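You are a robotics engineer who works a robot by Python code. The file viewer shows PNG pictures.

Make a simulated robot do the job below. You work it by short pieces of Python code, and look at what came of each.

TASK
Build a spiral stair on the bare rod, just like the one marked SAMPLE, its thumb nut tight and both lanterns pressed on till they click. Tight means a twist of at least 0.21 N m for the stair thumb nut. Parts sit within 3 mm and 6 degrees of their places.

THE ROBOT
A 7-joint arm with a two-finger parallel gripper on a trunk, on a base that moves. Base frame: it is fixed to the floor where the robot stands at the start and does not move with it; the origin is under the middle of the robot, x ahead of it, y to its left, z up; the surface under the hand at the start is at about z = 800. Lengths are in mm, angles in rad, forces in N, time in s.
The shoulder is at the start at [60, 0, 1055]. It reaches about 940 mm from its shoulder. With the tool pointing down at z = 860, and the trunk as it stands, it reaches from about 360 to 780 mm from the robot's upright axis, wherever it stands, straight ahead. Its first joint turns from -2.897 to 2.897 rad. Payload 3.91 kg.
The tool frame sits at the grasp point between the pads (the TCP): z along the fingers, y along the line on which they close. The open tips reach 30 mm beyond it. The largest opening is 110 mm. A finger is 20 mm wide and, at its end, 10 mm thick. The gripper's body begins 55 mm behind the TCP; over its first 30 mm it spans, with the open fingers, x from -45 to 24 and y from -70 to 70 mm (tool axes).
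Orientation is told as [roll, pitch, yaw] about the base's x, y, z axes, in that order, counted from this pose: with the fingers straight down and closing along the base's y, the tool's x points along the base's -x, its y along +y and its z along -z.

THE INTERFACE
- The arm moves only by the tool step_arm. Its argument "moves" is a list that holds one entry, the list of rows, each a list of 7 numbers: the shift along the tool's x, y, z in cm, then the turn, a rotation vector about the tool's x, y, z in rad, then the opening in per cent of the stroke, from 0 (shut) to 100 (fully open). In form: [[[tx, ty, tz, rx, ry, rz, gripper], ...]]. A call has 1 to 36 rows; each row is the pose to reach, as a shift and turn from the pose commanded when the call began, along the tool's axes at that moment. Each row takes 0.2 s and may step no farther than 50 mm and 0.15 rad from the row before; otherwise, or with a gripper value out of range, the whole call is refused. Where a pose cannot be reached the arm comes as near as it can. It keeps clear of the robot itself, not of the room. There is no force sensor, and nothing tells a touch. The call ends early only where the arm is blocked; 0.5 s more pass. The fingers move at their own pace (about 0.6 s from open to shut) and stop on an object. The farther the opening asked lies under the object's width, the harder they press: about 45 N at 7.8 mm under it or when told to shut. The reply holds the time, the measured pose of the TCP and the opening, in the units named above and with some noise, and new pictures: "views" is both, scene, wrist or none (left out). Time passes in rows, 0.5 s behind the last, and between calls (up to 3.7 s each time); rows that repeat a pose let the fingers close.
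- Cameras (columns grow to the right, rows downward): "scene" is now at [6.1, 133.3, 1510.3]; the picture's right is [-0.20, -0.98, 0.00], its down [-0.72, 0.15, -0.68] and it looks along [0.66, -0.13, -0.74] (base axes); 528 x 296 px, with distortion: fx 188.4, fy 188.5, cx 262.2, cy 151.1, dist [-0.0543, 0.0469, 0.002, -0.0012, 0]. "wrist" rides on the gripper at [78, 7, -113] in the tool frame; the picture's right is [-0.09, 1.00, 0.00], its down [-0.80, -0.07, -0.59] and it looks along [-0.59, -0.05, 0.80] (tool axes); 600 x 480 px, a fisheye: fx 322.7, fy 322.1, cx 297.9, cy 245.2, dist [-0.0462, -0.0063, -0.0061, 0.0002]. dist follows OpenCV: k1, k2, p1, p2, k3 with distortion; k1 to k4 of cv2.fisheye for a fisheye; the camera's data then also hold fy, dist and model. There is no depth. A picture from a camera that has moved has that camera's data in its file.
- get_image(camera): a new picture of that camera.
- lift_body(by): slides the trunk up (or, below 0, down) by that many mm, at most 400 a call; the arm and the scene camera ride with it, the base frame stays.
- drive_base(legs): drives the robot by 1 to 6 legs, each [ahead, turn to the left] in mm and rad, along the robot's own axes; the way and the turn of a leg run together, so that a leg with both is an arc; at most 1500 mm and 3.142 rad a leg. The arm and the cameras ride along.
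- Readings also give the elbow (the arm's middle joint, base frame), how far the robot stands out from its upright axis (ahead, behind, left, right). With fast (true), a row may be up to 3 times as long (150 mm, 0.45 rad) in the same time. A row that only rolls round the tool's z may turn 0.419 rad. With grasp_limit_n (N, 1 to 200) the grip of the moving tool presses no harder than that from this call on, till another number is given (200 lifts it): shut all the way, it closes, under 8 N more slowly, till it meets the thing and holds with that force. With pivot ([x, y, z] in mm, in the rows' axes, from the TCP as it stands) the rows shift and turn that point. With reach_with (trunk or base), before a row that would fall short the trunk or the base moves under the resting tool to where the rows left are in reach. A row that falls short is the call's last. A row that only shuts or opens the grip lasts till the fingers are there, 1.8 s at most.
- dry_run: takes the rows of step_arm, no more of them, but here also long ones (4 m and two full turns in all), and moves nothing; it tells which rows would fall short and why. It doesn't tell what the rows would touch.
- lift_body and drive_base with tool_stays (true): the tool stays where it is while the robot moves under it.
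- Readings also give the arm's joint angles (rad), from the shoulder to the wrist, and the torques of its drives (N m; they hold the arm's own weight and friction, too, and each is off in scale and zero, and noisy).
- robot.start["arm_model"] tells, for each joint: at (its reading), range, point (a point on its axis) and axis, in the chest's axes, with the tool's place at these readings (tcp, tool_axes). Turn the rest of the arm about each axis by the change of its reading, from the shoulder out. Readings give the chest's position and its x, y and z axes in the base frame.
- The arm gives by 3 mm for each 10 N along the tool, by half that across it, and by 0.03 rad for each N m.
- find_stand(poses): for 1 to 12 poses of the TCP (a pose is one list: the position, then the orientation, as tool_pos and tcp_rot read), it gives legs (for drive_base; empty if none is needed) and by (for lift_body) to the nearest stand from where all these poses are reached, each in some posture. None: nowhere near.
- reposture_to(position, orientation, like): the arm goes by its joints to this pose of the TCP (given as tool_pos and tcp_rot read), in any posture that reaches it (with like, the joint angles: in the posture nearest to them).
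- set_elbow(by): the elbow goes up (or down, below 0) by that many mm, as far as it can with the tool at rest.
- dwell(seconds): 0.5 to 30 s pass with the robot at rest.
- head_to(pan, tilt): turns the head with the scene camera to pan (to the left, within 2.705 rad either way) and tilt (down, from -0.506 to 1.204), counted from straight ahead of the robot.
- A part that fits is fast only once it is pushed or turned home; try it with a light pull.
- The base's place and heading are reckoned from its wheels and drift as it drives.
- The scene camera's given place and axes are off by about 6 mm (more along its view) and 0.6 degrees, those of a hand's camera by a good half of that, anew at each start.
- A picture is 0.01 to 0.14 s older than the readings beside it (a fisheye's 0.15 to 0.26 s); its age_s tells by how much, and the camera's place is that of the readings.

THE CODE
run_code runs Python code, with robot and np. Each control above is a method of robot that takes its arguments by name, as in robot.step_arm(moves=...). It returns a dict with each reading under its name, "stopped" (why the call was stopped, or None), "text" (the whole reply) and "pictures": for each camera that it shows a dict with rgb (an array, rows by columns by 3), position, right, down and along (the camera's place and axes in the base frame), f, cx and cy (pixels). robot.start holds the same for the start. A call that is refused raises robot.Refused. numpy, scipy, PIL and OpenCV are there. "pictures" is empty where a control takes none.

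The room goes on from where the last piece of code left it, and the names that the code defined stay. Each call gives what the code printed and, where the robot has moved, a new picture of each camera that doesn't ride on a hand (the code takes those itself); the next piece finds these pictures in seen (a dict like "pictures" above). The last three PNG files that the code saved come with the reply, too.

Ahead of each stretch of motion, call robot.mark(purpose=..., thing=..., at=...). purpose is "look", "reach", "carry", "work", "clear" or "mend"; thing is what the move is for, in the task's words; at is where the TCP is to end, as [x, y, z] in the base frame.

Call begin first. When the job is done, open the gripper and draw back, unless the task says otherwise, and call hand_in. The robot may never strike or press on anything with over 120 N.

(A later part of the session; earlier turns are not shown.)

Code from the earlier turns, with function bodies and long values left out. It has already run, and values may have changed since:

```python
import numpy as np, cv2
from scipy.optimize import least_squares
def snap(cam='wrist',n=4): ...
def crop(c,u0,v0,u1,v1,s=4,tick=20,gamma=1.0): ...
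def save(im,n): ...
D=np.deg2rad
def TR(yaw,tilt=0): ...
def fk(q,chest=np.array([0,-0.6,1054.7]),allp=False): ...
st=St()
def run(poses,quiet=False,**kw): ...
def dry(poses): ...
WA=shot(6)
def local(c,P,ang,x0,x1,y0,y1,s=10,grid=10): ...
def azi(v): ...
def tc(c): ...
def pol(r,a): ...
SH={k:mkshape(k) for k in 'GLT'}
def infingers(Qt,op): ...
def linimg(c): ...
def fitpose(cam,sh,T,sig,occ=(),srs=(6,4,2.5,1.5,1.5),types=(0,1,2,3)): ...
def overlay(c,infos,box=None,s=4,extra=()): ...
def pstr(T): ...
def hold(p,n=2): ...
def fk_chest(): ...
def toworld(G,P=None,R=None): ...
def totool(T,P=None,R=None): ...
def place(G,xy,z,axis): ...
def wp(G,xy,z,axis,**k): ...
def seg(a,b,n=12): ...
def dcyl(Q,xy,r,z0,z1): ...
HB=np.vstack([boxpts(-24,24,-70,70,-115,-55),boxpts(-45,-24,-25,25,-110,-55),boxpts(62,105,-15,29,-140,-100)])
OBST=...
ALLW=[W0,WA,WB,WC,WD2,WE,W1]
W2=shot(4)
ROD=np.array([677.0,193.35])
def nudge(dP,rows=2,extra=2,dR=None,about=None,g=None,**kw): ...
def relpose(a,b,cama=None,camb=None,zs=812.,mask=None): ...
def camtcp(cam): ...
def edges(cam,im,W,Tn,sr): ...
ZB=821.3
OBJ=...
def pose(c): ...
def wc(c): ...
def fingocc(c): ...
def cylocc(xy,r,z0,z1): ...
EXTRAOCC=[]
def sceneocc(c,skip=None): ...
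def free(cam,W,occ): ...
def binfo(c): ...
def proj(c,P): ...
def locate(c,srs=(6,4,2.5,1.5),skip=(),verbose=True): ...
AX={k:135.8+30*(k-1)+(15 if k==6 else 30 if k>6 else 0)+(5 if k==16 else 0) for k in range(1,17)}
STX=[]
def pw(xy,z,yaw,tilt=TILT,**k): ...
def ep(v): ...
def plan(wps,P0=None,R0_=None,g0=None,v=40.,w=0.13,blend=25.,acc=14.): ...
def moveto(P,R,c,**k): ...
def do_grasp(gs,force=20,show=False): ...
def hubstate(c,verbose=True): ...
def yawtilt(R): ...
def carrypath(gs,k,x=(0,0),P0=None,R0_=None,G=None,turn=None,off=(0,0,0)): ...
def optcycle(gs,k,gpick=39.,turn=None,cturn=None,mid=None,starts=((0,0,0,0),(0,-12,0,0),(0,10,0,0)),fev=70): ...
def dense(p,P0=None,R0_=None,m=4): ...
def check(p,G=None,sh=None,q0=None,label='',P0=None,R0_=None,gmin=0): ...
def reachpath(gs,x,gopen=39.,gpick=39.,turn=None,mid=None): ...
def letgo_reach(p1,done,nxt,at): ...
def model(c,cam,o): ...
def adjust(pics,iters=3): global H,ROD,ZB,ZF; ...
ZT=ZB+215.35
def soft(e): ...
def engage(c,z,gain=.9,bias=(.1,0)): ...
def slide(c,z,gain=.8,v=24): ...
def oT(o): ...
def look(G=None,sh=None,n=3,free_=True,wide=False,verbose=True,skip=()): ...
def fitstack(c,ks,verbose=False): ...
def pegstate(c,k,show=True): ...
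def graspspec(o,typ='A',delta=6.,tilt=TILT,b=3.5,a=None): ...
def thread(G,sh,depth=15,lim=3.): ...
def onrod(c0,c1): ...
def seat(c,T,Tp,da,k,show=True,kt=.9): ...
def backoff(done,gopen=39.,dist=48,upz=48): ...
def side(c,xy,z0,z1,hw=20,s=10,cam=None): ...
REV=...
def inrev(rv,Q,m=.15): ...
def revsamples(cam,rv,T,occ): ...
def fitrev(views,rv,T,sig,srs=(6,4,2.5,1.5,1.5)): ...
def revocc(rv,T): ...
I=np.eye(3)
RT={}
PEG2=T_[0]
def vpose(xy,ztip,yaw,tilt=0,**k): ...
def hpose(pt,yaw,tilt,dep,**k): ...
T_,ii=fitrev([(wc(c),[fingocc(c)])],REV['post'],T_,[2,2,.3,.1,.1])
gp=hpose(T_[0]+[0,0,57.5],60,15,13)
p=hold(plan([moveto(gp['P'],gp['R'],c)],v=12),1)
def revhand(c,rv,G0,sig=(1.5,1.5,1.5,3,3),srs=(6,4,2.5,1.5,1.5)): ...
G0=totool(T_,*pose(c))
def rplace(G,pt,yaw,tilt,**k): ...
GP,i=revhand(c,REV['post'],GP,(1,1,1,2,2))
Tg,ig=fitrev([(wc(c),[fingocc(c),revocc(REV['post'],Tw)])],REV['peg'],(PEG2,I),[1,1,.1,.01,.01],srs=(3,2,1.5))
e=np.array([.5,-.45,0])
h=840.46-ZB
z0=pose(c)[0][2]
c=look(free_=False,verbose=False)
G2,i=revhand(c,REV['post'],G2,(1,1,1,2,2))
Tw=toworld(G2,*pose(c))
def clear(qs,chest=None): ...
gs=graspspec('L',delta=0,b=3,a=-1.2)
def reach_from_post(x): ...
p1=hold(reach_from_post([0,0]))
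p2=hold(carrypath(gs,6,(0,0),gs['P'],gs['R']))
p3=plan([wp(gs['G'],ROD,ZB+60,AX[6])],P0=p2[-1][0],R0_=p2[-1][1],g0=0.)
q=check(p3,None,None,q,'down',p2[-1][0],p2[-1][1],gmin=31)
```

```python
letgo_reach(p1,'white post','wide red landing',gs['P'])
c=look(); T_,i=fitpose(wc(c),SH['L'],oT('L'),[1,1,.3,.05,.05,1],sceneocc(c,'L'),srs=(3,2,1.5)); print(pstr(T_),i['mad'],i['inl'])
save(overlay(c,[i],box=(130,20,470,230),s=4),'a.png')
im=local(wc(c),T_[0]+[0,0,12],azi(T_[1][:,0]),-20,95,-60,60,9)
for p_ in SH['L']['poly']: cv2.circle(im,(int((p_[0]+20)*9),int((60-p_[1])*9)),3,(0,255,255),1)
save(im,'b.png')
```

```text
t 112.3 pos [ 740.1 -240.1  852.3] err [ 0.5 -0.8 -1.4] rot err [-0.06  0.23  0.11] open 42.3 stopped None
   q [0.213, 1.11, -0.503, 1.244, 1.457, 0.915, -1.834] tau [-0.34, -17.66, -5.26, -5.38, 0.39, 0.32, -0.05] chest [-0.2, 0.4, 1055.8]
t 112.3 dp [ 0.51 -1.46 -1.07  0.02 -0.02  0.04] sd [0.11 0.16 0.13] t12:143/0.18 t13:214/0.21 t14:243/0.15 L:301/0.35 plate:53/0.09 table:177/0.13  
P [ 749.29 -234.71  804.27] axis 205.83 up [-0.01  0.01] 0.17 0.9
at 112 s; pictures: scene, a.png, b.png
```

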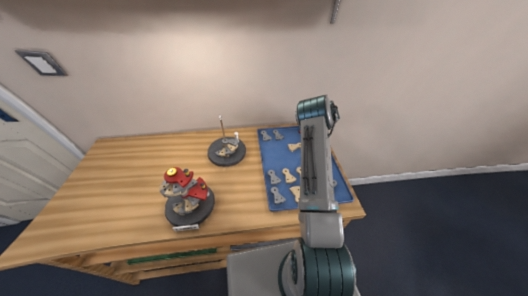

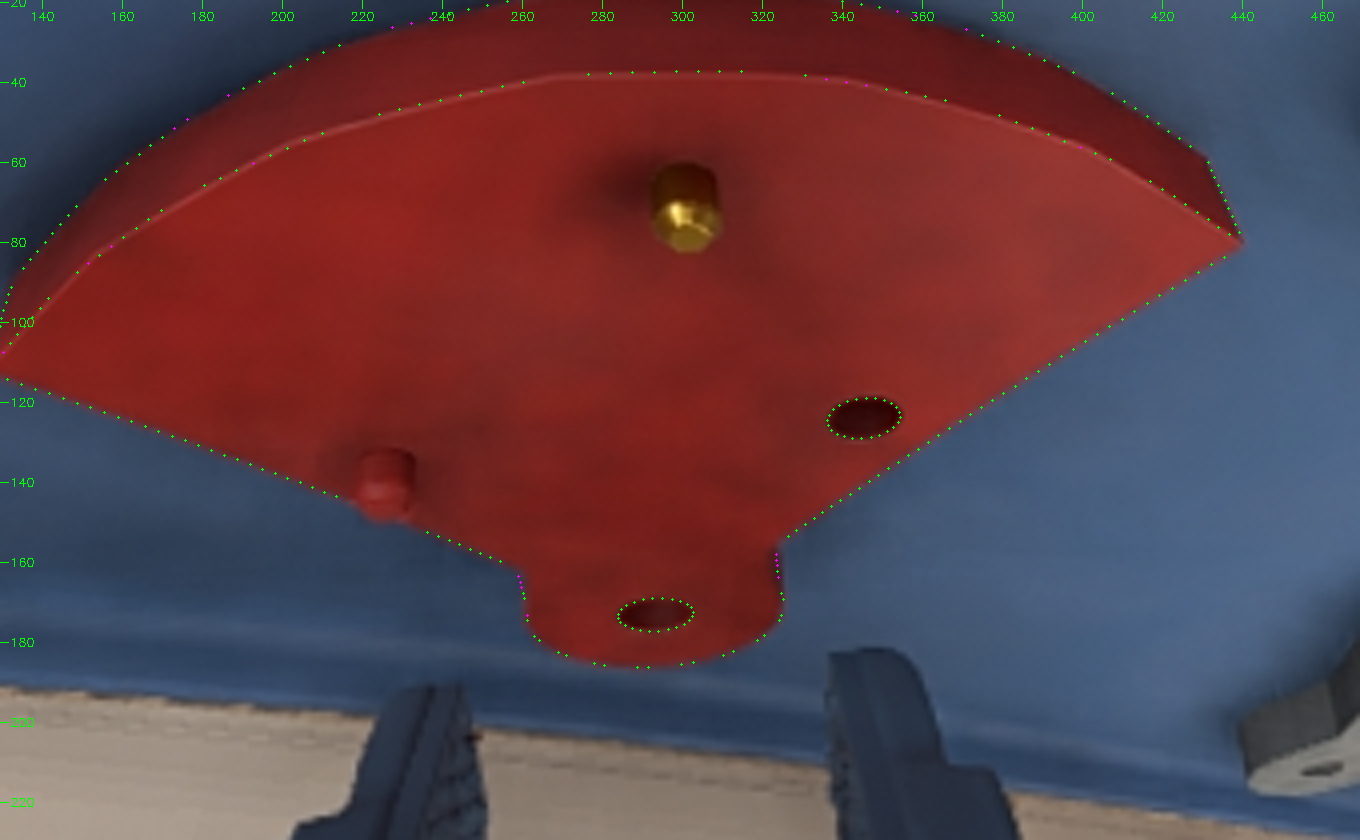

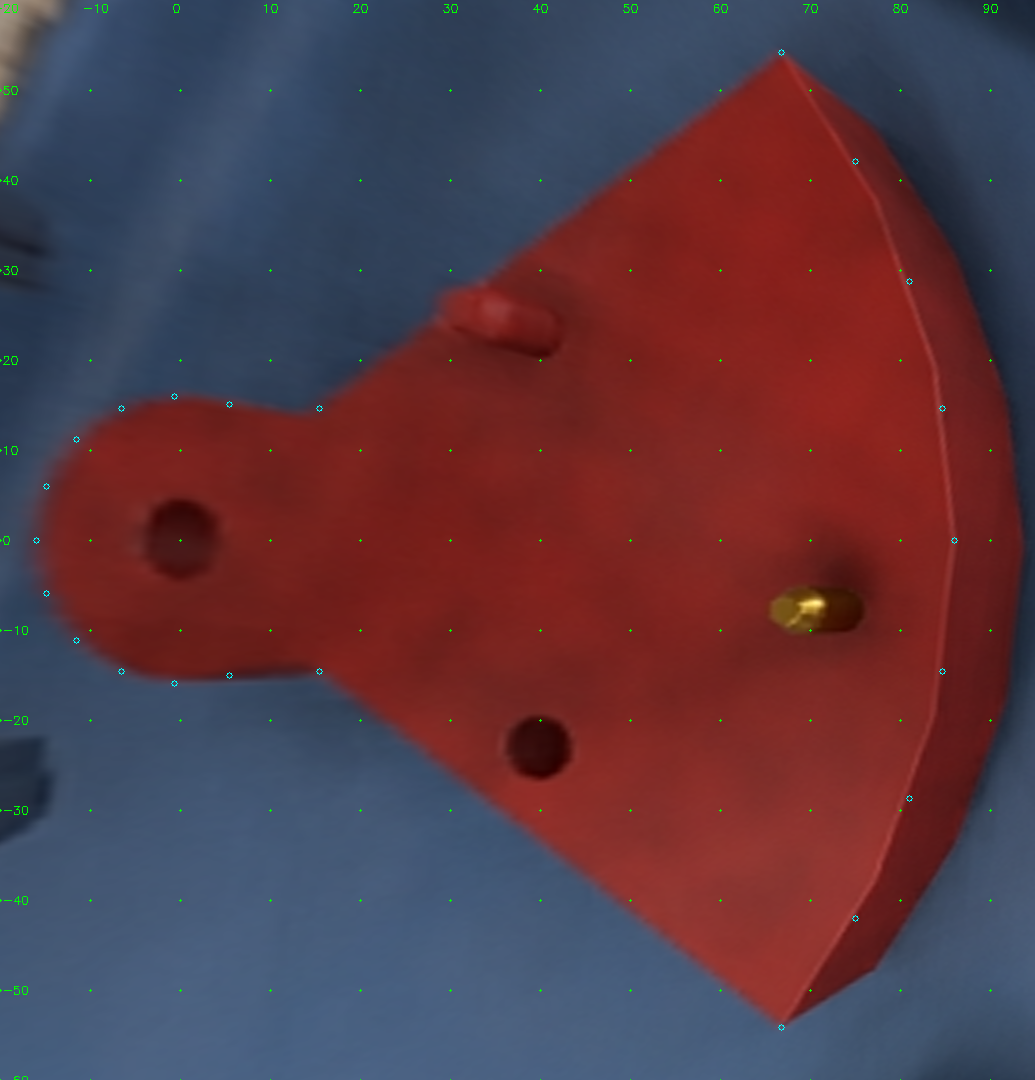

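```python
Pl=[pol(86,a) for a in np.linspace(-39,39,7)]+[[14.4,13.9]]+[pol(16,a) for a in np.linspace(82,278,10)]+[[14.4,-13.9]]
SH['L']=dict(kind='L',poly=np.array(Pl),holes=[(np.zeros(2),4.6),(pol(46,-30),3.5)],peg=pol(46,30),Rh=16,corners=[0,6],ha=30,lamp=pol(74,-6)); gs['sh']=SH['L']
G=do_grasp(gs,force=32,show=True)
p2=hold(carrypath(gs,6,(0,0),G=G,off=np.array([-1.,1.,-1.]))); q=check(p2,G,gs['sh'],None,'carry')
pd=plan([wp(G,ROD,ZB+60,AX[6])],P0=p2[-1][0],R0_=p2[-1][1],g0=0.); dry(p2+pd)
```

```text
t 112.3 dp [ 0.52 -1.42 -1.08  0.02 -0.02  0.04] sd [0.1  0.15 0.12] t12:143/0.18 t13:214/0.21 t14:243/0.14 L:307/0.30 plate:53/0.09 table:177/0.13  
L seen P [ 749.22 -234.73  804.29] axis 205.82 up [-0.04 -0.01] map [ 749.   -234.77  804.28  205.89] 0.15 0.98 true-cmd [ 0.87 -1.75 -1.74]
opening 30.8
in hand [12.49  0.24 30.81] moved [ 0.18 -0.24  0.78  0.05  0.24  0.16] fit 0.14 0.95
carry 21 rows; end q [-0.22  1.02 -0.36  0.66  0.91  1.84 -2.05] max step 0.10 ik err 0.2 limit margin 0.15 (j6) {'arm-wall': (40, 14), 'wrist-wall': (55, 14)}
     fing-rod . . . . . . . . . . . . . 83 55 31 22 17 13 13 13
     fing-tray -11 -2 19 42 60 78 96 . . . . . . . . . . . . . .
     held-rod . . . . . . . . . . . . . 81 49 21 17 16 12 12 12
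     held-tray -11 -5 16 40 58 76 93 . . . . . . . . . . . . . .
every row is in reach
at 114 s; pictures: scene, g.png, h.png
```

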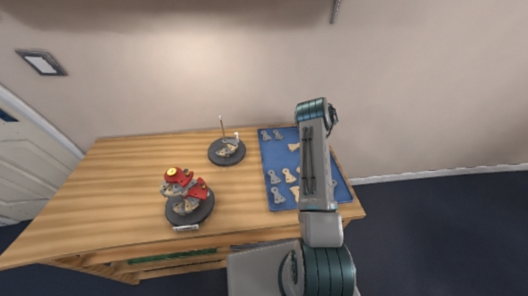

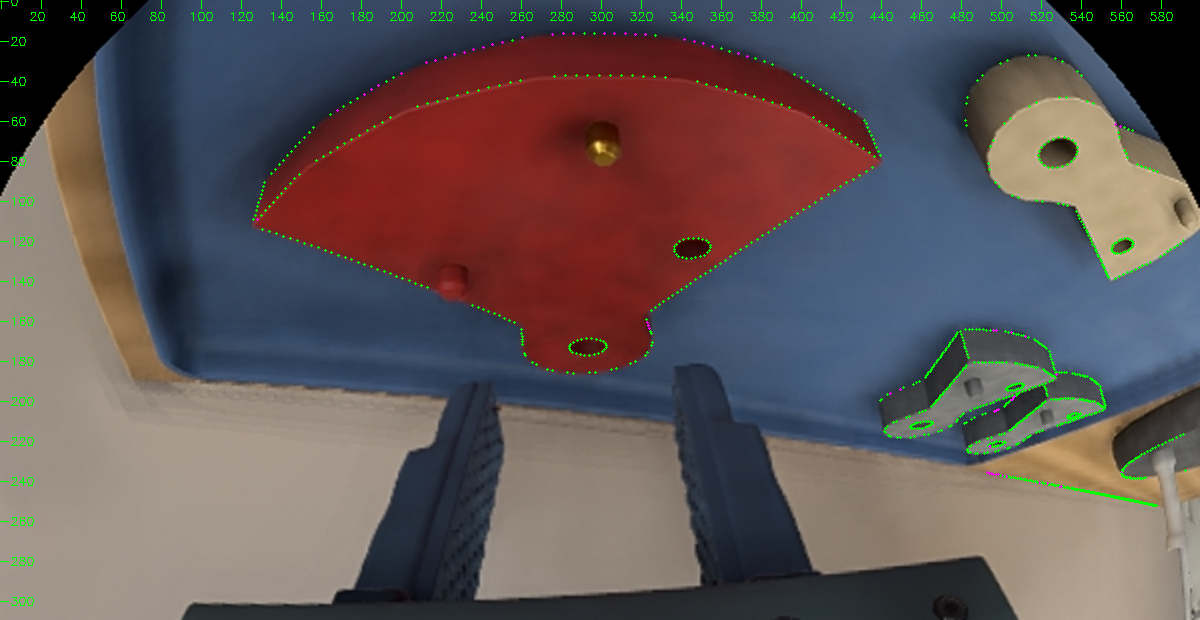

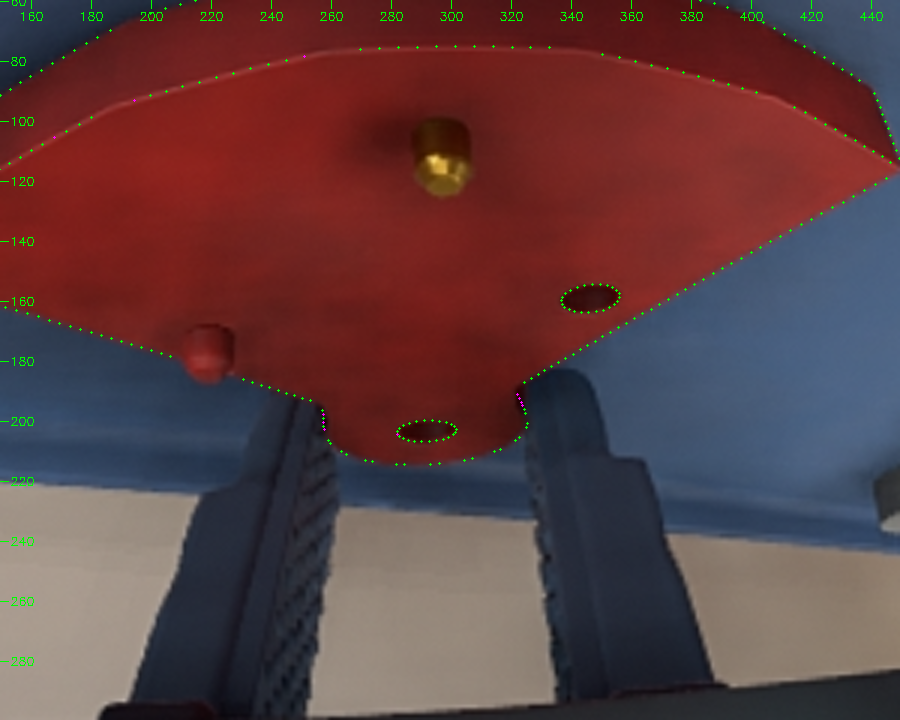

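```python
p2=hold(carrypath(gs,6,(0,0),G=G,off=np.array([-1.,1.,-3.])))
robot.mark(purpose='carry',thing='wide red landing',at=place(G,ROD,ZB+60,AX[6])[0].tolist())
run(p2); c=look(G,gs['sh'],4,wide=False); G=c['held'][0]; T,f,n=hubstate(c)
save(overlay(c,binfo(c)+[c['hi']],box=(0,0,600,310),s=2),'a.png')
```

```text
t 118.7 pos [ 682.2  183.9 1075. ] err [ 0.  -0.6 -0.9] rot err [-0.12  0.06 -0.07] open 30.8 stopped None
   q [-0.215, 1.025, -0.358, 0.651, 0.909, 1.847, -2.04] tau [0.02, -17.87, -1.64, -6.39, 0.54, 0.68, -0.03] chest [-0.4, 0.6, 1054.5]
in hand [12.43  0.08 30.84] moved [-0.06  0.16  0.01  0.31  0.08 -0.28] fit 0.15 0.96
t 118.7 dp [-1.3   1.12  0.14  0.01  0.07  0.18] sd [0.25 0.28 0.38] plate:62/0.07 plate:68/0.20 table:159/0.23 table:40/0.15  
hub: ahead 0.40 (sd 0.34) left 0.40 (sd 0.13) z 1044.01 (tip +7.3) axis 300.63 up [-0.03 -0.13] true-cmd [-1.53  1.07 -0.23]
at 119 s; pictures: scene, a.png
```

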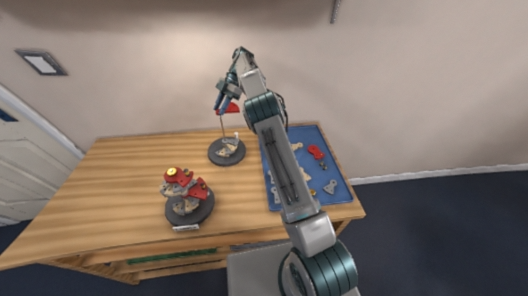

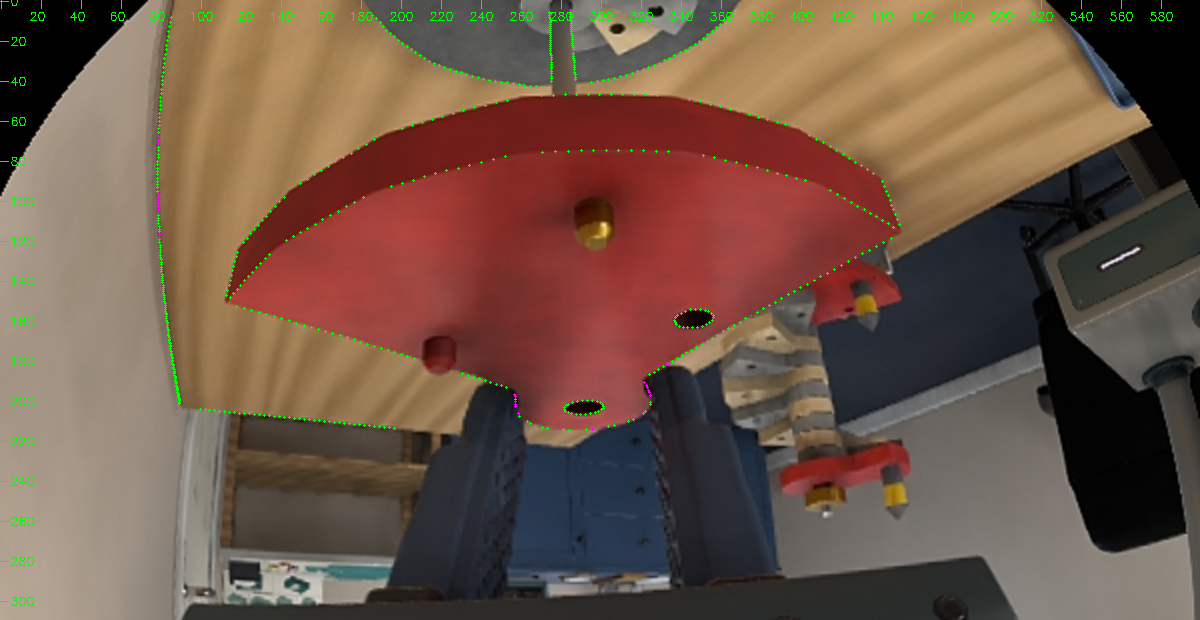

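```python
c0=c; engage(c,ZT-14); c=look(G,gs['sh'],4,verbose=False); G=c['held'][0]; T,f,n=hubstate(c); ok=onrod(c0,c); print(ok)
save(overlay(c,[c['hi']],box=(240,170,340,240),s=6),'a.png')
def pastthread(c,G,sh,z=-27,gain=.8):
    T,f,n=hubstate(c,False); e=np.r_[ROD-T[0][:2],0]*gain; dz=ZT+z-T[0][2]
    run(hold([(st.P+e+[0,0,dz*k],st.R,st.g) for k in (.1,.4,.7,1)],1),quiet=True)
    c1=look(G,sh,4,verbose=False); hubstate(c1); return c1,c1['held'][0],onrod(c,c1)
if ok:
    c,G,ok=pastthread(c,G,gs['sh']); print(ok); save(overlay(c,[c['hi']],box=(240,170,340,250),s=6),'b.png')
```

```text
hub: ahead 0.31 (sd 0.34) left 0.21 (sd 0.13) z 1023.34 (tip -13.4) axis 300.64 up [-0.05 -0.19] true-cmd [-1.77  1.12  1.2 ]
held back by 1.43 slip [-0.01 -0.03 -0.02 -0.02  0.03  0.02] tau [-0.59, -17.85, -1.33, -5.84, 0.57, 0.58, -0.04]
True
hub: ahead 0.29 (sd 0.35) left -0.10 (sd 0.15) z 1014.05 (tip -22.7) axis 300.53 up [-0.25 -0.45] true-cmd [-1.94  1.29  5.47]
held back by 4.27 slip [-0.03  0.06  0.06  0.05  0.19 -0.1 ] tau [-1.0, -12.4, -1.34, -3.06, -0.53, 0.4, -0.07]
False
at 121 s; pictures: scene, a.png, b.png
```

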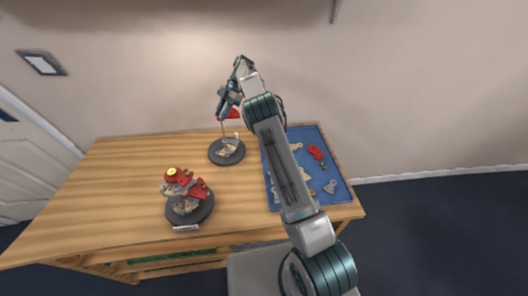

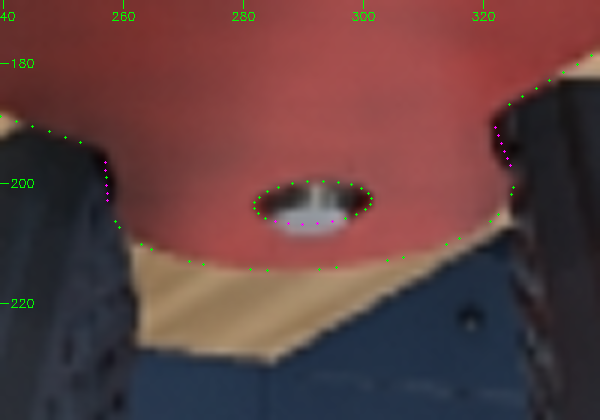

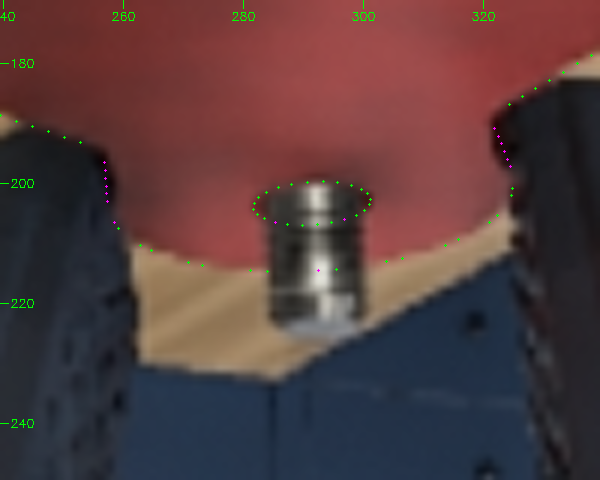

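```python
def unhook(c,G,sh,shift):
    T,f,n=hubstate(c,False); e=np.r_[shift[0]*f+shift[1]*n,0]; P=st.P.copy()
    run([(P+[0,0,5],st.R,st.g),(P+e+[0,0,5.5],st.R,st.g),(P+e+[0,0,3],st.R,st.g),(P+e+[0,0,-1],st.R,st.g),(P+e+[0,0,-1],st.R,st.g)],quiet=True)
    c1=look(G,sh,4,verbose=False); T,f,n=hubstate(c1); print('tau',st.last['joint torques']); return c1,c1['held'][0],T[0][2]<ZT-25
robot.mark(purpose='work',thing='wide red landing',at=(st.P-[0,0,1]).tolist())
c,G,ok=unhook(c,G,gs['sh'],(-.7,.05)); print(ok)
```

```text
hub: ahead 0.51 (sd 0.39) left -0.14 (sd 0.13) z 1013.83 (tip -22.9) axis 300.51 up [-0.24 -0.41] true-cmd [-2.29  2.11  5.96]
tau [-0.09, -12.07, -2.09, -3.55, -0.55, -0.11, -0.09]
False
at 122 s; pictures: scene
```

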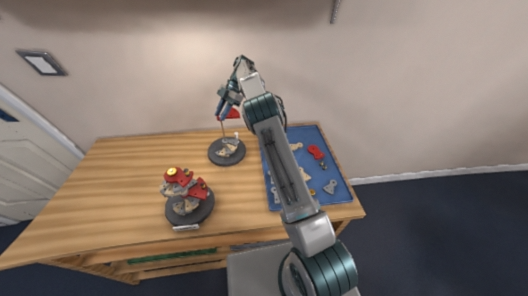

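```python
cprev=c; nudge([0,0,8.5],rows=2,extra=1)
c=look(G,gs['sh'],6,verbose=False); G=c['held'][0]; T,f,n=hubstate(c)
def staticmask(c):
    M=np.zeros((480,600),np.uint8); cv2.circle(M,(298,245),318,255,-1); M[280:]=0; M[:6]=0; M[:,:6]=0; M[:,-6:]=0
    if c.get('held'):
        G_,sh=c['held']; V=np.vstack([np.c_[sh['poly'],np.full(len(sh['poly']),z)] for z in (0,12)])@G_[1].T+G_[0]; hull=cv2.convexHull(proj(tc(c),V).astype(np.int32)); Mh=np.zeros_like(M); cv2.fillPoly(Mh,[hull],255); M[cv2.dilate(Mh,np.ones((21,21),np.uint8))>0]=0
    M[170:,180:410]=0; M[:,262:312]=0
    return M
pics=[k for k in ALLW if k['t']>=118 and k.get('held')]
for k in pics:
    T_,f,n=hubstate(k,False); e=T_[0][:2]-ROD; cm=(k['cmd'][0]-pics[0]['cmd'][0])[:2]; print(k['t'],'ahead %.2f left %.2f z %.1f'%(e@f,e@n,T_[0][2]-ZT),'cmd ahead %.2f left %.2f'%(cm@f,cm@n))
save(np.hstack([crop(k,272,190,312,235,8,10) for k in pics[2:]]),'a.png')
```

```text
t 123.2 pos [ 682.9  182.3 1046.9] err [-0.3 -1.4 -0.8] rot err [-0.19  0.18  0.04] open 30.8 stopped None
   q [-0.22, 1.03, -0.344, 0.719, 0.888, 1.791, -2.087] tau [-0.32, -18.54, -1.55, -5.93, 0.65, 0.51, -0.1] chest [0.6, -0.1, 1054.5]
hub: ahead -0.40 (sd 0.34) left -0.15 (sd 0.13) z 1016.55 (tip -20.2) axis 300.67 up [-0.11  0.1 ] true-cmd [-1.69  1.57 -0.29]
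118.7 ahead 0.40 left 0.40 z 7.3 cmd ahead 0.00 left 0.00
120.3 ahead 0.31 left 0.21 z -13.4 cmd ahead -0.27 left -0.36
121.3 ahead 0.29 left -0.10 z -22.7 cmd ahead -0.52 left -0.53
122.4 ahead 0.51 left -0.14 z -22.9 cmd ahead -1.22 left -0.48
123.2 ahead -0.40 left -0.15 z -20.2 cmd ahead -1.22 left -0.48
at 123 s; pictures: scene, a.png
```

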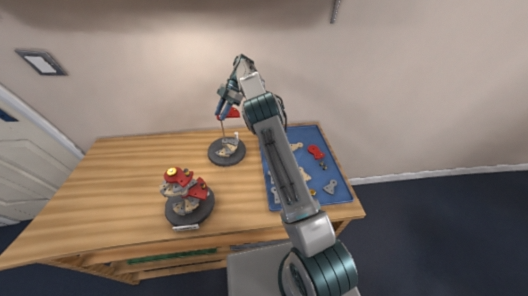

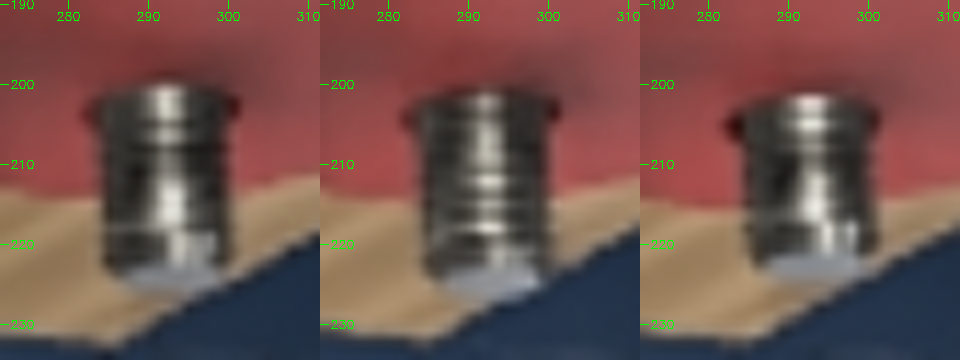

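```python
c0=c; nudge([0,0,-8.5],rows=3,extra=1)
c=look(G,gs['sh'],4,verbose=False); G=c['held'][0]; T,f,n=hubstate(c); print(onrod(c0,c))
```

```text
t 124.1 pos [ 683.   182.3 1045.4] err [-0.2 -1.4  6.2] rot err [ 0.16 -0.08  0.  ] open 30.8 stopped None
   q [-0.218, 1.033, -0.34, 0.726, 0.89, 1.782, -2.096] tau [0.15, -12.44, -2.07, -3.8, -0.57, 0.02, -0.08] chest [-0.2, -0.4, 1054.9]
hub: ahead 0.14 (sd 0.34) left -0.24 (sd 0.14) z 1014.18 (tip -22.5) axis 300.65 up [-0.27 -0.19] true-cmd [-2.    1.95  5.81]
held back by 6.10 slip [ 0.01 -0.02  0.02 -0.04  0.01  0.05] tau [0.15, -12.44, -2.07, -3.8, -0.57, 0.02, -0.08]
False
at 124 s; pictures: scene
```

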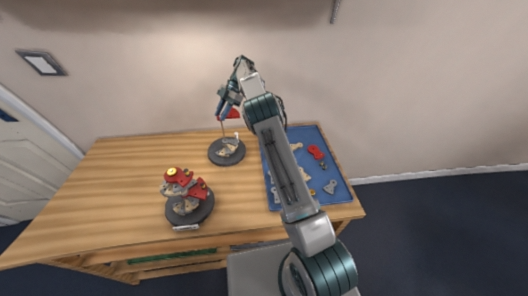

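```python
def unhook(c,G,sh,shift):
    T,f,n=hubstate(c,False); e=np.r_[shift[0]*f+shift[1]*n,0]; P=st.P.copy()
    run([(P+k*e+[0,0,z],st.R,st.g) for k,z in ((.3,5),(1,8),(1,7.5),(1,4.5),(1,2),(1,0),(1,0))],quiet=True)
    c1=look(G,sh,4,verbose=False); T,f,n=hubstate(c1); print('tau',st.last['joint torques']); return c1,c1['held'][0],T[0][2]<ZT-24.5
c,G,ok=unhook(c,G,gs['sh'],(-.7,.2)); print(ok)
```

```text
hub: ahead -0.28 (sd 0.34) left -0.54 (sd 0.14) z 1014.28 (tip -22.5) axis 300.52 up [-0.42 -0.09] true-cmd [-1.77  2.39  5.38]
tau [-0.06, -12.41, -1.88, -3.5, -0.52, -0.11, -0.13]
False
at 126 s; pictures: scene
```

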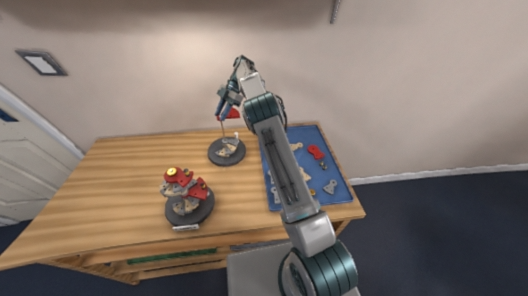

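```python
def tiplat(c):
    """hub's offset to the left of the rod, from the rod's outline above the hub, in tool axes"""
    G,sh=c['held']; cam=tc(c); P,R=pose(c); T=toworld(G,P,R); h=ZT-T[0][2]; up=R.T@[0,0,1.]; d=G[0]-cam['position']; n=np.cross(up,d); n/=np.linalg.norm(n); n*=np.sign(n[1])
    zs=np.arange(13.5,min(h-1.5,40),.3)
    if len(zs)<3: return None
    im=linimg(c); x=np.array([0,3.75]); pts=lambda x:np.vstack([G[0]+zs[:,None]*up+(x[0]+s*x[1])*n for s in (-1,1)])
    for sr in (2.5,1.5,1.2):
        e,nn,wt=edges(cam,im,pts(x),np.tile(up,(2*len(zs),1)),sr); x=least_squares(lambda x:np.r_[((proj(cam,pts(x))-e)*nn).sum(1)*wt/.4,(x[1]-3.75)/.1],x,loss='soft_l1').x
    return -x[0],x[1]
pics=[k for k in ALLW if k.get('held') and ZT-32<toworld(k['held'][0],*pose(k))[0][2]<ZT-14.9]
for k in pics:
    T_,f,n=hubstate(k,False); e=T_[0][:2]-ROD; tl=tiplat(k); print(k['t'],k['held'][1]['kind'],'ahead %.2f left %.2f z %.1f'%(e@f,e@n,T_[0][2]-ZT),'direct',None if tl is None else np.round(tl,2),'tool y',k['held'][0][0].round(2))
ref=[k for k in pics if k['t']==123.2][0]
for k in pics:
    if k['t']>118 and k is not ref:
        cam,x_,nf,m=relpose(ref,k,zs=800.); Pk,Rk=camtcp(cam); T_=toworld(k['held'][0],Pk,Rk); e=T_[0][:2]-ROD; print(k['t'],nf,round(m,2),'by features: ahead %.2f left %.2f z %.2f'%(e@f,e@n,T_[0][2]-ZT))
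save(np.hstack([crop(k,274,190,310,232,7,10) for k in pics if k['t']>118]),'a.png')
```

```text
23.6 G ahead -56.25 left -72.02 z -16.6 direct [0.12 3.7 ] tool y [10.91  0.03 30.08]
45.2 G ahead 0.48 left 0.45 z -15.1 direct None tool y [12.27 -0.02 32.99]
46.6 G ahead -0.26 left -0.60 z -29.2 direct [-0.53  3.8 ] tool y [12.38  0.06 32.81]
75.1 G ahead -0.15 left -0.13 z -17.2 direct [-0.39  3.97] tool y [11.27  0.26 31.42]
89.9 G ahead 0.68 left 0.46 z -15.2 direct None tool y [13.28  0.21 32.02]
121.3 L ahead 0.29 left -0.10 z -22.7 direct [-0.15  3.78] tool y [12.37  0.05 30.83]
122.4 L ahead 0.51 left -0.14 z -22.9 direct [-0.12  3.78] tool y [12.25  0.04 30.6 ]
123.2 L ahead -0.40 left -0.15 z -20.2 direct [-0.18  3.83] tool y [11.97  0.1  30.19]
124.1 L ahead 0.14 left -0.24 z -22.5 direct [-0.26  3.82] tool y [11.97  0.12 30.17]
125.6 L ahead -0.28 left -0.54 z -22.5 direct [-0.34  3.84] tool y [11.62  0.06 29.77]
121.3 12 0.14 by features: ahead 0.01 left 0.44 z -22.44
122.4 12 0.06 by features: ahead -0.85 left 0.14 z -21.79
124.1 12 0.05 by features: ahead -0.73 left -0.02 z -22.16
125.6 12 0.13 by features: ahead -0.51 left -0.17 z -23.05
at 126 s; pictures: a.png
```

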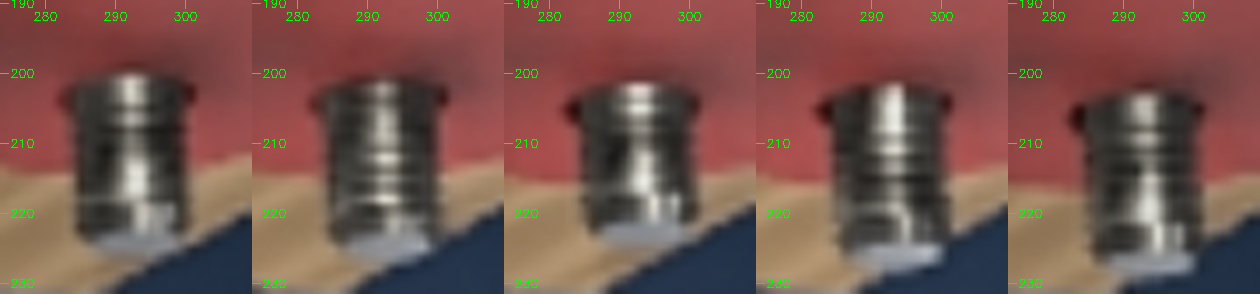

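```python
def tipedge(c,cam,zt):
    d=ROD-cam['position'][:2]; a0=azi(d); aa=a0+np.linspace(-50,50,21); Ee=np.c_[np.cos(D(aa)),np.sin(D(aa)),0*aa]; X=3.1*Ee+[0,0,zt-ZB]; Tn=np.c_[-Ee[:,1],Ee[:,0],0*aa]
    return X,Tn
def tipz(c):
    cam=wc(c); im=linimg(c); z=ZT
    for sr in (2.5,1.5,1.2):
        X,Tn=tipedge(c,cam,z); P=np.r_[ROD,ZB]; e,nn,wt=edges(cam,im,X+P,Tn,sr)
        z+=least_squares(lambda x:((proj(cam,X+P+[0,0,x[0]])-e)*nn).sum(1)*wt/.3,[0.],loss='soft_l1').x[0]
    return z,wt.mean()
for k in pics+[W2,WA]:
    z,w=tipz(k); s=''
    if k.get('held'): T_,f,n=hubstate(k,False); e=T_[0][:2]-ROD; s='ahead %.2f left %.2f z %.2f protrusion %.2f'%(e@f,e@n,T_[0][2]-ZT,z-T_[0][2])
    print(k['t'],'tip seen at %+.2f'%(z-ZT),round(w,2),s,'sd z %.2f'%np.sqrt(k['cov'][2,2]))
```

```text
23.6 tip seen at +0.34 1.0 ahead -56.25 left -72.02 z -16.56 protrusion 16.90 sd z 0.15
45.2 tip seen at +0.45 1.0 ahead 0.48 left 0.45 z -15.07 protrusion 15.52 sd z 0.24
46.6 tip seen at +0.37 1.0 ahead -0.26 left -0.60 z -29.25 protrusion 29.62 sd z 0.22
75.1 tip seen at +0.46 1.0 ahead -0.15 left -0.13 z -17.22 protrusion 17.68 sd z 0.20
89.9 tip seen at -0.01 0.82 ahead 0.68 left 0.46 z -15.18 protrusion 15.17 sd z 0.30
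121.3 tip seen at -0.39 1.0 ahead 0.29 left -0.10 z -22.68 protrusion 22.29 sd z 0.30
122.4 tip seen at -0.26 1.0 ahead 0.51 left -0.14 z -22.90 protrusion 22.64 sd z 0.33
123.2 tip seen at +0.52 0.9 ahead -0.40 left -0.15 z -20.19 protrusion 20.71 sd z 0.29
124.1 tip seen at +0.01 1.0 ahead 0.14 left -0.24 z -22.55 protrusion 22.56 sd z 0.29
125.6 tip seen at -0.13 1.0 ahead -0.28 left -0.54 z -22.46 protrusion 22.33 sd z 0.29
23.6 tip seen at +0.34 1.0 ahead -56.25 left -72.02 z -16.56 protrusion 16.90 sd z 0.15
2.8 tip seen at -1.76 1.0  sd z 0.26
at 126 s; pictures: none, as the robot has not moved
```

```python
_model2=model
def model(c,cam,o):
    out=_model2(c,cam,o)
    if o=='plate':
        X,Tn=tipedge(c,cam,ZT+.4); P=oT(o)[0]; occ=sceneocc(c,o); occ=occ[:1]+occ[2:]
        vis=free(cam,X+P,occ).all()
        if c.get('held'):
            T=toworld(c['held'][0],*pose(c)); near=np.linalg.norm(T[0][:2]-ROD)<5; vis=vis and (not near or T[0][2]<ZT-13)
        if vis and np.linalg.norm(cam['position']-np.r_[ROD,ZT])<300 and cam['position'][2]>ZT+5 and not st.__dict__.get('nut_on'): out=out+[(X,Tn,np.ones(len(X)),14)]
    return out
for k in pics:
    if k['t']>24:
        locate(k,srs=(2.5,1.5),skip=[o for o in OBJ if 'lev' in OBJ[o]],verbose=False); print(k['t'],len(k['B']),end=' '); hubstate(k)
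```

```text
45.2 12 hub: ahead 0.47 (sd 0.30) left 0.44 (sd 0.08) z 1021.63 (tip -15.1) axis 165.78 up [0.07 0.16] true-cmd [0.85 0.53 1.31]
46.6 12 hub: ahead -0.30 (sd 0.29) left -0.62 (sd 0.08) z 1007.52 (tip -29.2) axis 165.92 up [ 0.08 -0.16] true-cmd [ 0.44 -0.05  1.06]
75.1 6 hub: ahead -0.14 (sd 0.25) left -0.12 (sd 0.09) z 1019.46 (tip -17.3) axis 225.83 up [0.42 0.32] true-cmd [ 0.06  1.71 -1.05]
89.9 5 hub: ahead 1.40 (sd 0.33) left 0.42 (sd 0.10) z 1020.24 (tip -16.5) axis 255.46 up [-0.37 -0.  ] true-cmd [-0.01  2.51  0.59]
121.3 6 hub: ahead 0.37 (sd 0.33) left -0.07 (sd 0.13) z 1014.37 (tip -22.4) axis 300.54 up [-0.27 -0.43] true-cmd [-2.02  1.36  5.79]
122.4 3 hub: ahead -1.30 (sd 0.52) left 0.16 (sd 0.48) z 1011.96 (tip -24.8) axis 300.56 up [-0.27 -0.53] true-cmd [-1.64  0.34  4.08]
123.2 3 hub: ahead -1.41 (sd 0.55) left 0.64 (sd 0.50) z 1016.27 (tip -20.5) axis 300.66 up [-0.11  0.07] true-cmd [-1.86  0.28 -0.56]
124.1 6 hub: ahead 0.18 (sd 0.32) left -0.19 (sd 0.13) z 1014.53 (tip -22.2) axis 300.67 up [-0.29 -0.16] true-cmd [-2.07  1.97  6.16]
125.6 5 hub: ahead -0.50 (sd 0.36) left -0.46 (sd 0.12) z 1014.82 (tip -21.9) axis 300.55 up [-0.45 -0.05] true-cmd [-1.74  2.19  5.94]
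at 126 s; pictures: none, as the robot has not moved
```

```python
c=ALLW[-1]; T,f,n=hubstate(c,False); P=st.P.copy(); F3=np.r_[f,0]; N3=np.r_[n,0]
run([(P+a_*F3+l_*N3+[0,0,z],st.R,st.g) for a_,l_,z in ((.2,.3,2.5),(.6,.35,2.5),(1.0,.35,2.5),(1.4,.35,2.5),(1.8,.35,2.5),(1.8,.35,2.5))])
c=look(G,gs['sh'],4,verbose=False); G=c['held'][0]; T,f,n=hubstate(c); print(G[0].round(2),tiplat(c),tipz(c)[0]-T[0][2])
```

```text
t 126.9 pos [ 683.2  182.8 1044.1] err [ 1.  -1.6  2.4] rot err [ 0.09 -0.07 -0.02] open 30.8 stopped None
   q [-0.218, 1.028, -0.335, 0.735, 0.883, 1.777, -2.098] tau [-0.85, -15.02, -1.68, -4.47, -0.09, 0.89, -0.03] chest [0.5, -0.2, 1054.7]
hub: ahead -0.08 (sd 0.33) left -0.21 (sd 0.13) z 1014.69 (tip -22.0) axis 300.65 up [-0.45  0.15] true-cmd [-0.89  1.13  2.9 ]
[11.39  0.14 29.45] (np.float64(-0.19451269003429736), np.float64(3.819417799627417)) 22.408594285797108
at 127 s; pictures: scene
```

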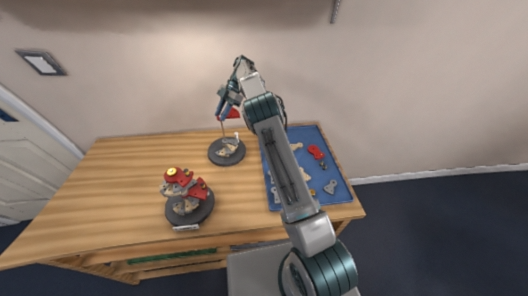

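```python
def tiprel(c,h=None,ahead=None):
    """rod against the held hub, in tool axes: solves for 'ahead' at protrusion h, or for h at a given 'ahead'"""
    G,sh=c['held']; cam=tc(c); P,R=pose(c); up=R.T@[0,0,1.]; f=R.T@np.r_[-R[:2,0]/np.linalg.norm(R[:2,0]),0]; n=np.cross(up,f); lat=(tiplat(c) or (0,))[0]
    aa=np.linspace(-50,50,21); Ee=np.cos(D(aa))[:,None]*f+np.sin(D(aa))[:,None]*n; Tn=np.cross(up,Ee); im=linimg(c)
    pts=lambda a_,h_:G[0]-a_*f-lat*n+h_*up+3.1*Ee
    v=np.array([0. if ahead is None else ahead,ZT+.4-toworld(G,P,R)[0][2] if h is None else h]); j=0 if ahead is None else 1
    for sr in (3,1.5,1.2):
        e,nn,wt=edges(cam,im,pts(*v),Tn,sr); v[j]+=least_squares(lambda x:((proj(cam,pts(*(v+np.eye(2)[j]*x[0])))-e)*nn).sum(1)*wt/.3,[0.],loss='soft_l1').x[0]
    return v.round(2)
for k in [k for k in ALLW if k['t']>121]:
    print(k['t'],'ahead,h',tiprel(k,h=22.7),'hub in tool',k['held'][0][0].round(2),'pitch',np.rad2deg(k['held'][0][1][:,2]).round(2))
save(np.hstack([crop(k,276,192,308,232,7,10,gamma=.6) for k in ALLW if k['t']>121]),'a.png')
k=ALLW[-1]; k8=snap('wrist',16); save(crop(k8,272,190,312,232,22,5,gamma=.55),'b.png')
```

```text
121.3 ahead,h [ 1.46 22.7 ] hub in tool [12.37  0.05 30.83] pitch [-36.38   0.4  -44.26]
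122.4 ahead,h [ 0.9 22.7] hub in tool [12.25  0.04 30.6 ] pitch [-36.53   0.45 -44.14]
123.2 ahead,h [ 2.71 22.7 ] hub in tool [11.97  0.1  30.19] pitch [-36.69   0.38 -44.01]
124.1 ahead,h [ 0.65 22.7 ] hub in tool [11.97  0.12 30.17] pitch [-36.68   0.33 -44.02]
125.6 ahead,h [ 0.94 22.7 ] hub in tool [11.62  0.06 29.77] pitch [-36.78   0.38 -43.93]
126.9 ahead,h [ 0.87 22.7 ] hub in tool [11.39  0.14 29.45] pitch [-36.9    0.3  -43.83]
at 127 s; pictures: a.png, b.png
```

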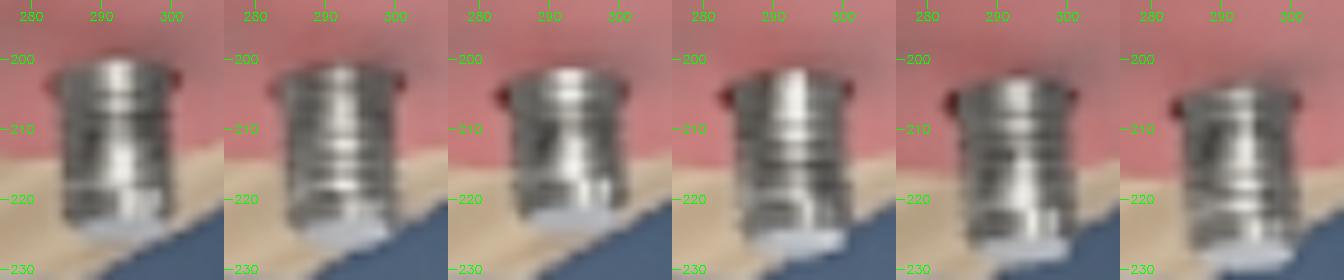

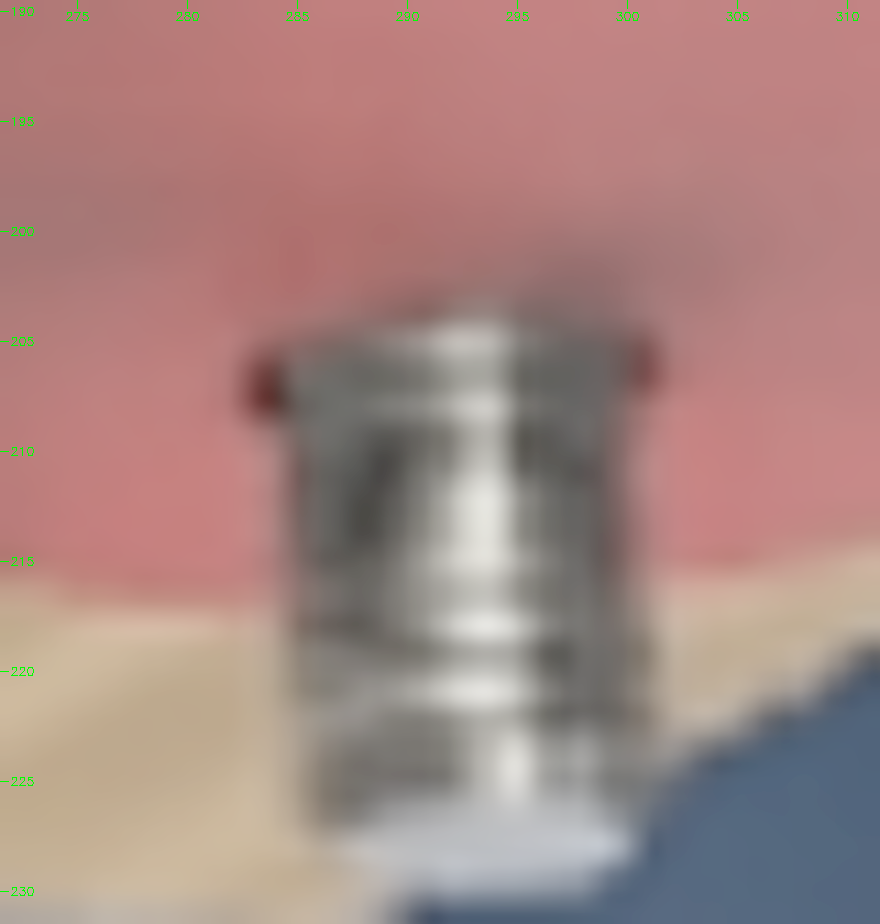

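```python
P=st.P.copy()
run([(P+a_*F3+l_*N3+[0,0,z],st.R,st.g) for a_,l_,z in ((.2,.05,4),(.6,.1,6),(.6,.1,5.5),(.6,.1,3),(.6,.1,.5),(.6,.1,-1),(.6,.1,-1))])
c=look(G,gs['sh'],4,verbose=False); G=c['held'][0]; T,f,n=hubstate(c); print(G[0].round(2),tiplat(c),tiprel(c,h=22.7),tiprel(c,ahead=0))
```

```text
t 128.4 pos [ 682.3  183.2 1044. ] err [ 0.5 -1.6  3.3] rot err [-0.01 -0.13 -0.13] open 30.8 stopped None
   q [-0.22, 1.025, -0.333, 0.74, 0.88, 1.772, -2.098] tau [-1.74, -14.12, -0.51, -4.5, 0.08, 0.81, -0.03] chest [0.4, -0.5, 1054.8]
hub: ahead 0.40 (sd 0.33) left 0.21 (sd 0.13) z 1014.66 (tip -22.1) axis 300.49 up [-0.1  -0.51] true-cmd [-1.15  0.84  3.87]
[11.34  0.07 29.46] (np.float64(0.2717907537544613), np.float64(3.9023373672897574)) [ 1.25 22.7 ] [ 0.   22.33]
at 128 s; pictures: scene
```

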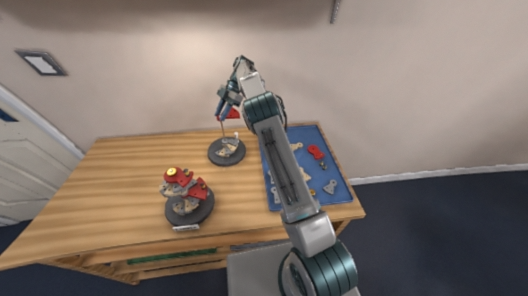

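```python
def rock(c,deg,dP=(0,0,0),rows=4):
    T,f,n=hubstate(c,False); piv=T[0]+[0,0,12]-(pose(c)[0]-c['cmd'][0])
    return nudge(np.array(dP,float),rows=rows,extra=1,dR=np.r_[n,0]*D(deg),about=piv)
rock(c,3.5,-.5*F3)
c=look(G,gs['sh'],4,verbose=False); G=c['held'][0]; T,f,n=hubstate(c); print(G[0].round(2),f,tiplat(c),tiprel(c,ahead=0))
```

```text
t 129.5 pos [ 683.1  184.8 1043.6] err [ 1.6 -0.6  2.3] rot err [ 0.36 -0.07 -0.23] open 30.8 stopped None
   q [-0.244, 1.002, -0.353, 0.768, 0.846, 1.74, -2.105] tau [-1.34, -14.3, -1.85, -4.49, -0.12, 0.44, -0.12] chest [0.2, -0.3, 1054.7]
hub: ahead -2.14 (sd 0.70) left -0.77 (sd 0.70) z 1012.68 (tip -24.1) axis 300.42 up [-0.84  0.28] true-cmd [ 0.36 -0.06  1.61]
[11.18  0.07 29.33] [-0.50976528  0.86031353] (np.float64(0.26143381186069237), np.float64(3.9230718999017564)) [ 0.   24.16]
at 130 s; pictures: scene
```

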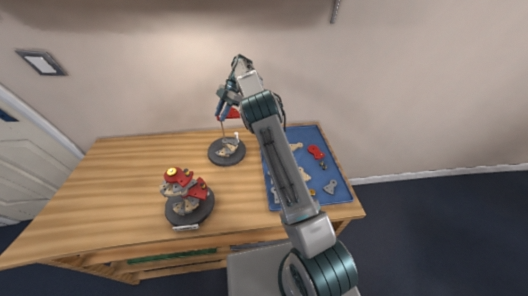

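```python
import inspect
print(st.P, yawtilt(st.R), st.g)
print(st.last.keys())
```

```text
[ 681.45232567  185.36390692 1041.29193462] (np.float64(120.70155905554172), np.float64(36.219210501487765)) 0.0
dict_keys(['stopped', 'text', 't', 'tool_pos', 'tcp_rot', 'opening', 'joint angles', 'joint torques', 'elbow', "joints allow a turn about the tool's z of", 'trunk travel left (down, up)', 'robot x, y, heading', 'stands out', 'chest position', 'chest axes', 'head pan, tilt', 'pictures'])
at 130 s; pictures: none, as the robot has not moved
```

```python
sh=gs['sh']
c=look(G,sh,6,wide=True); G=c['held'][0]; T,f,n=hubstate(c)
print('G',G[0].round(2)); print('tiprel h',tiprel(c,ahead=0.),'lat',tiplat(c))
print('tool',yawtilt(pose(c)[1]),yawtilt(st.R), 'tau',st.last['joint torques'])
save(overlay(c,[c['hi']]+binfo(c),box=(0,0,600,480),s=2),'a.png')
save(overlay(c,[c['hi']],box=(230,130,350,250),s=7),'b.png')
print(SH['L'].keys(), SH['L']['holes'])
```

```text
in hand [11.18  0.08 29.33] moved [ 0.   -0.01  0.   -0.   -0.    0.01] fit 0.15 0.94
t 129.5 dp [0. 0. 0. 0. 0. 0.] sd [0.7 0.7 0.7]  BAD ['plate', 'plate', 'splate', 'table']
hub: ahead -2.14 (sd 0.70) left -0.76 (sd 0.70) z 1012.68 (tip -24.1) axis 300.43 up [-0.84  0.28] true-cmd [ 0.36 -0.06  1.61]
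G [11.18  0.08 29.33]
tiprel h [ 0.   25.57] lat (np.float64(0.27058774219337256), np.float64(3.923976804538613))
tool (np.float64(120.535528134072), np.float64(36.485197661226934)) (np.float64(120.70155905554172), np.float64(36.219210501487765)) tau [-1.34, -14.3, -1.85, -4.49, -0.12, 0.44, -0.12]
dict_keys(['kind', 'poly', 'holes', 'peg', 'Rh', 'corners', 'ha', 'lamp', 'mask']) [(array([0., 0.]), 4.6), (array([ 39.83716857, -23.        ]), 3.5)]
at 130 s; pictures: a.png, b.png
```

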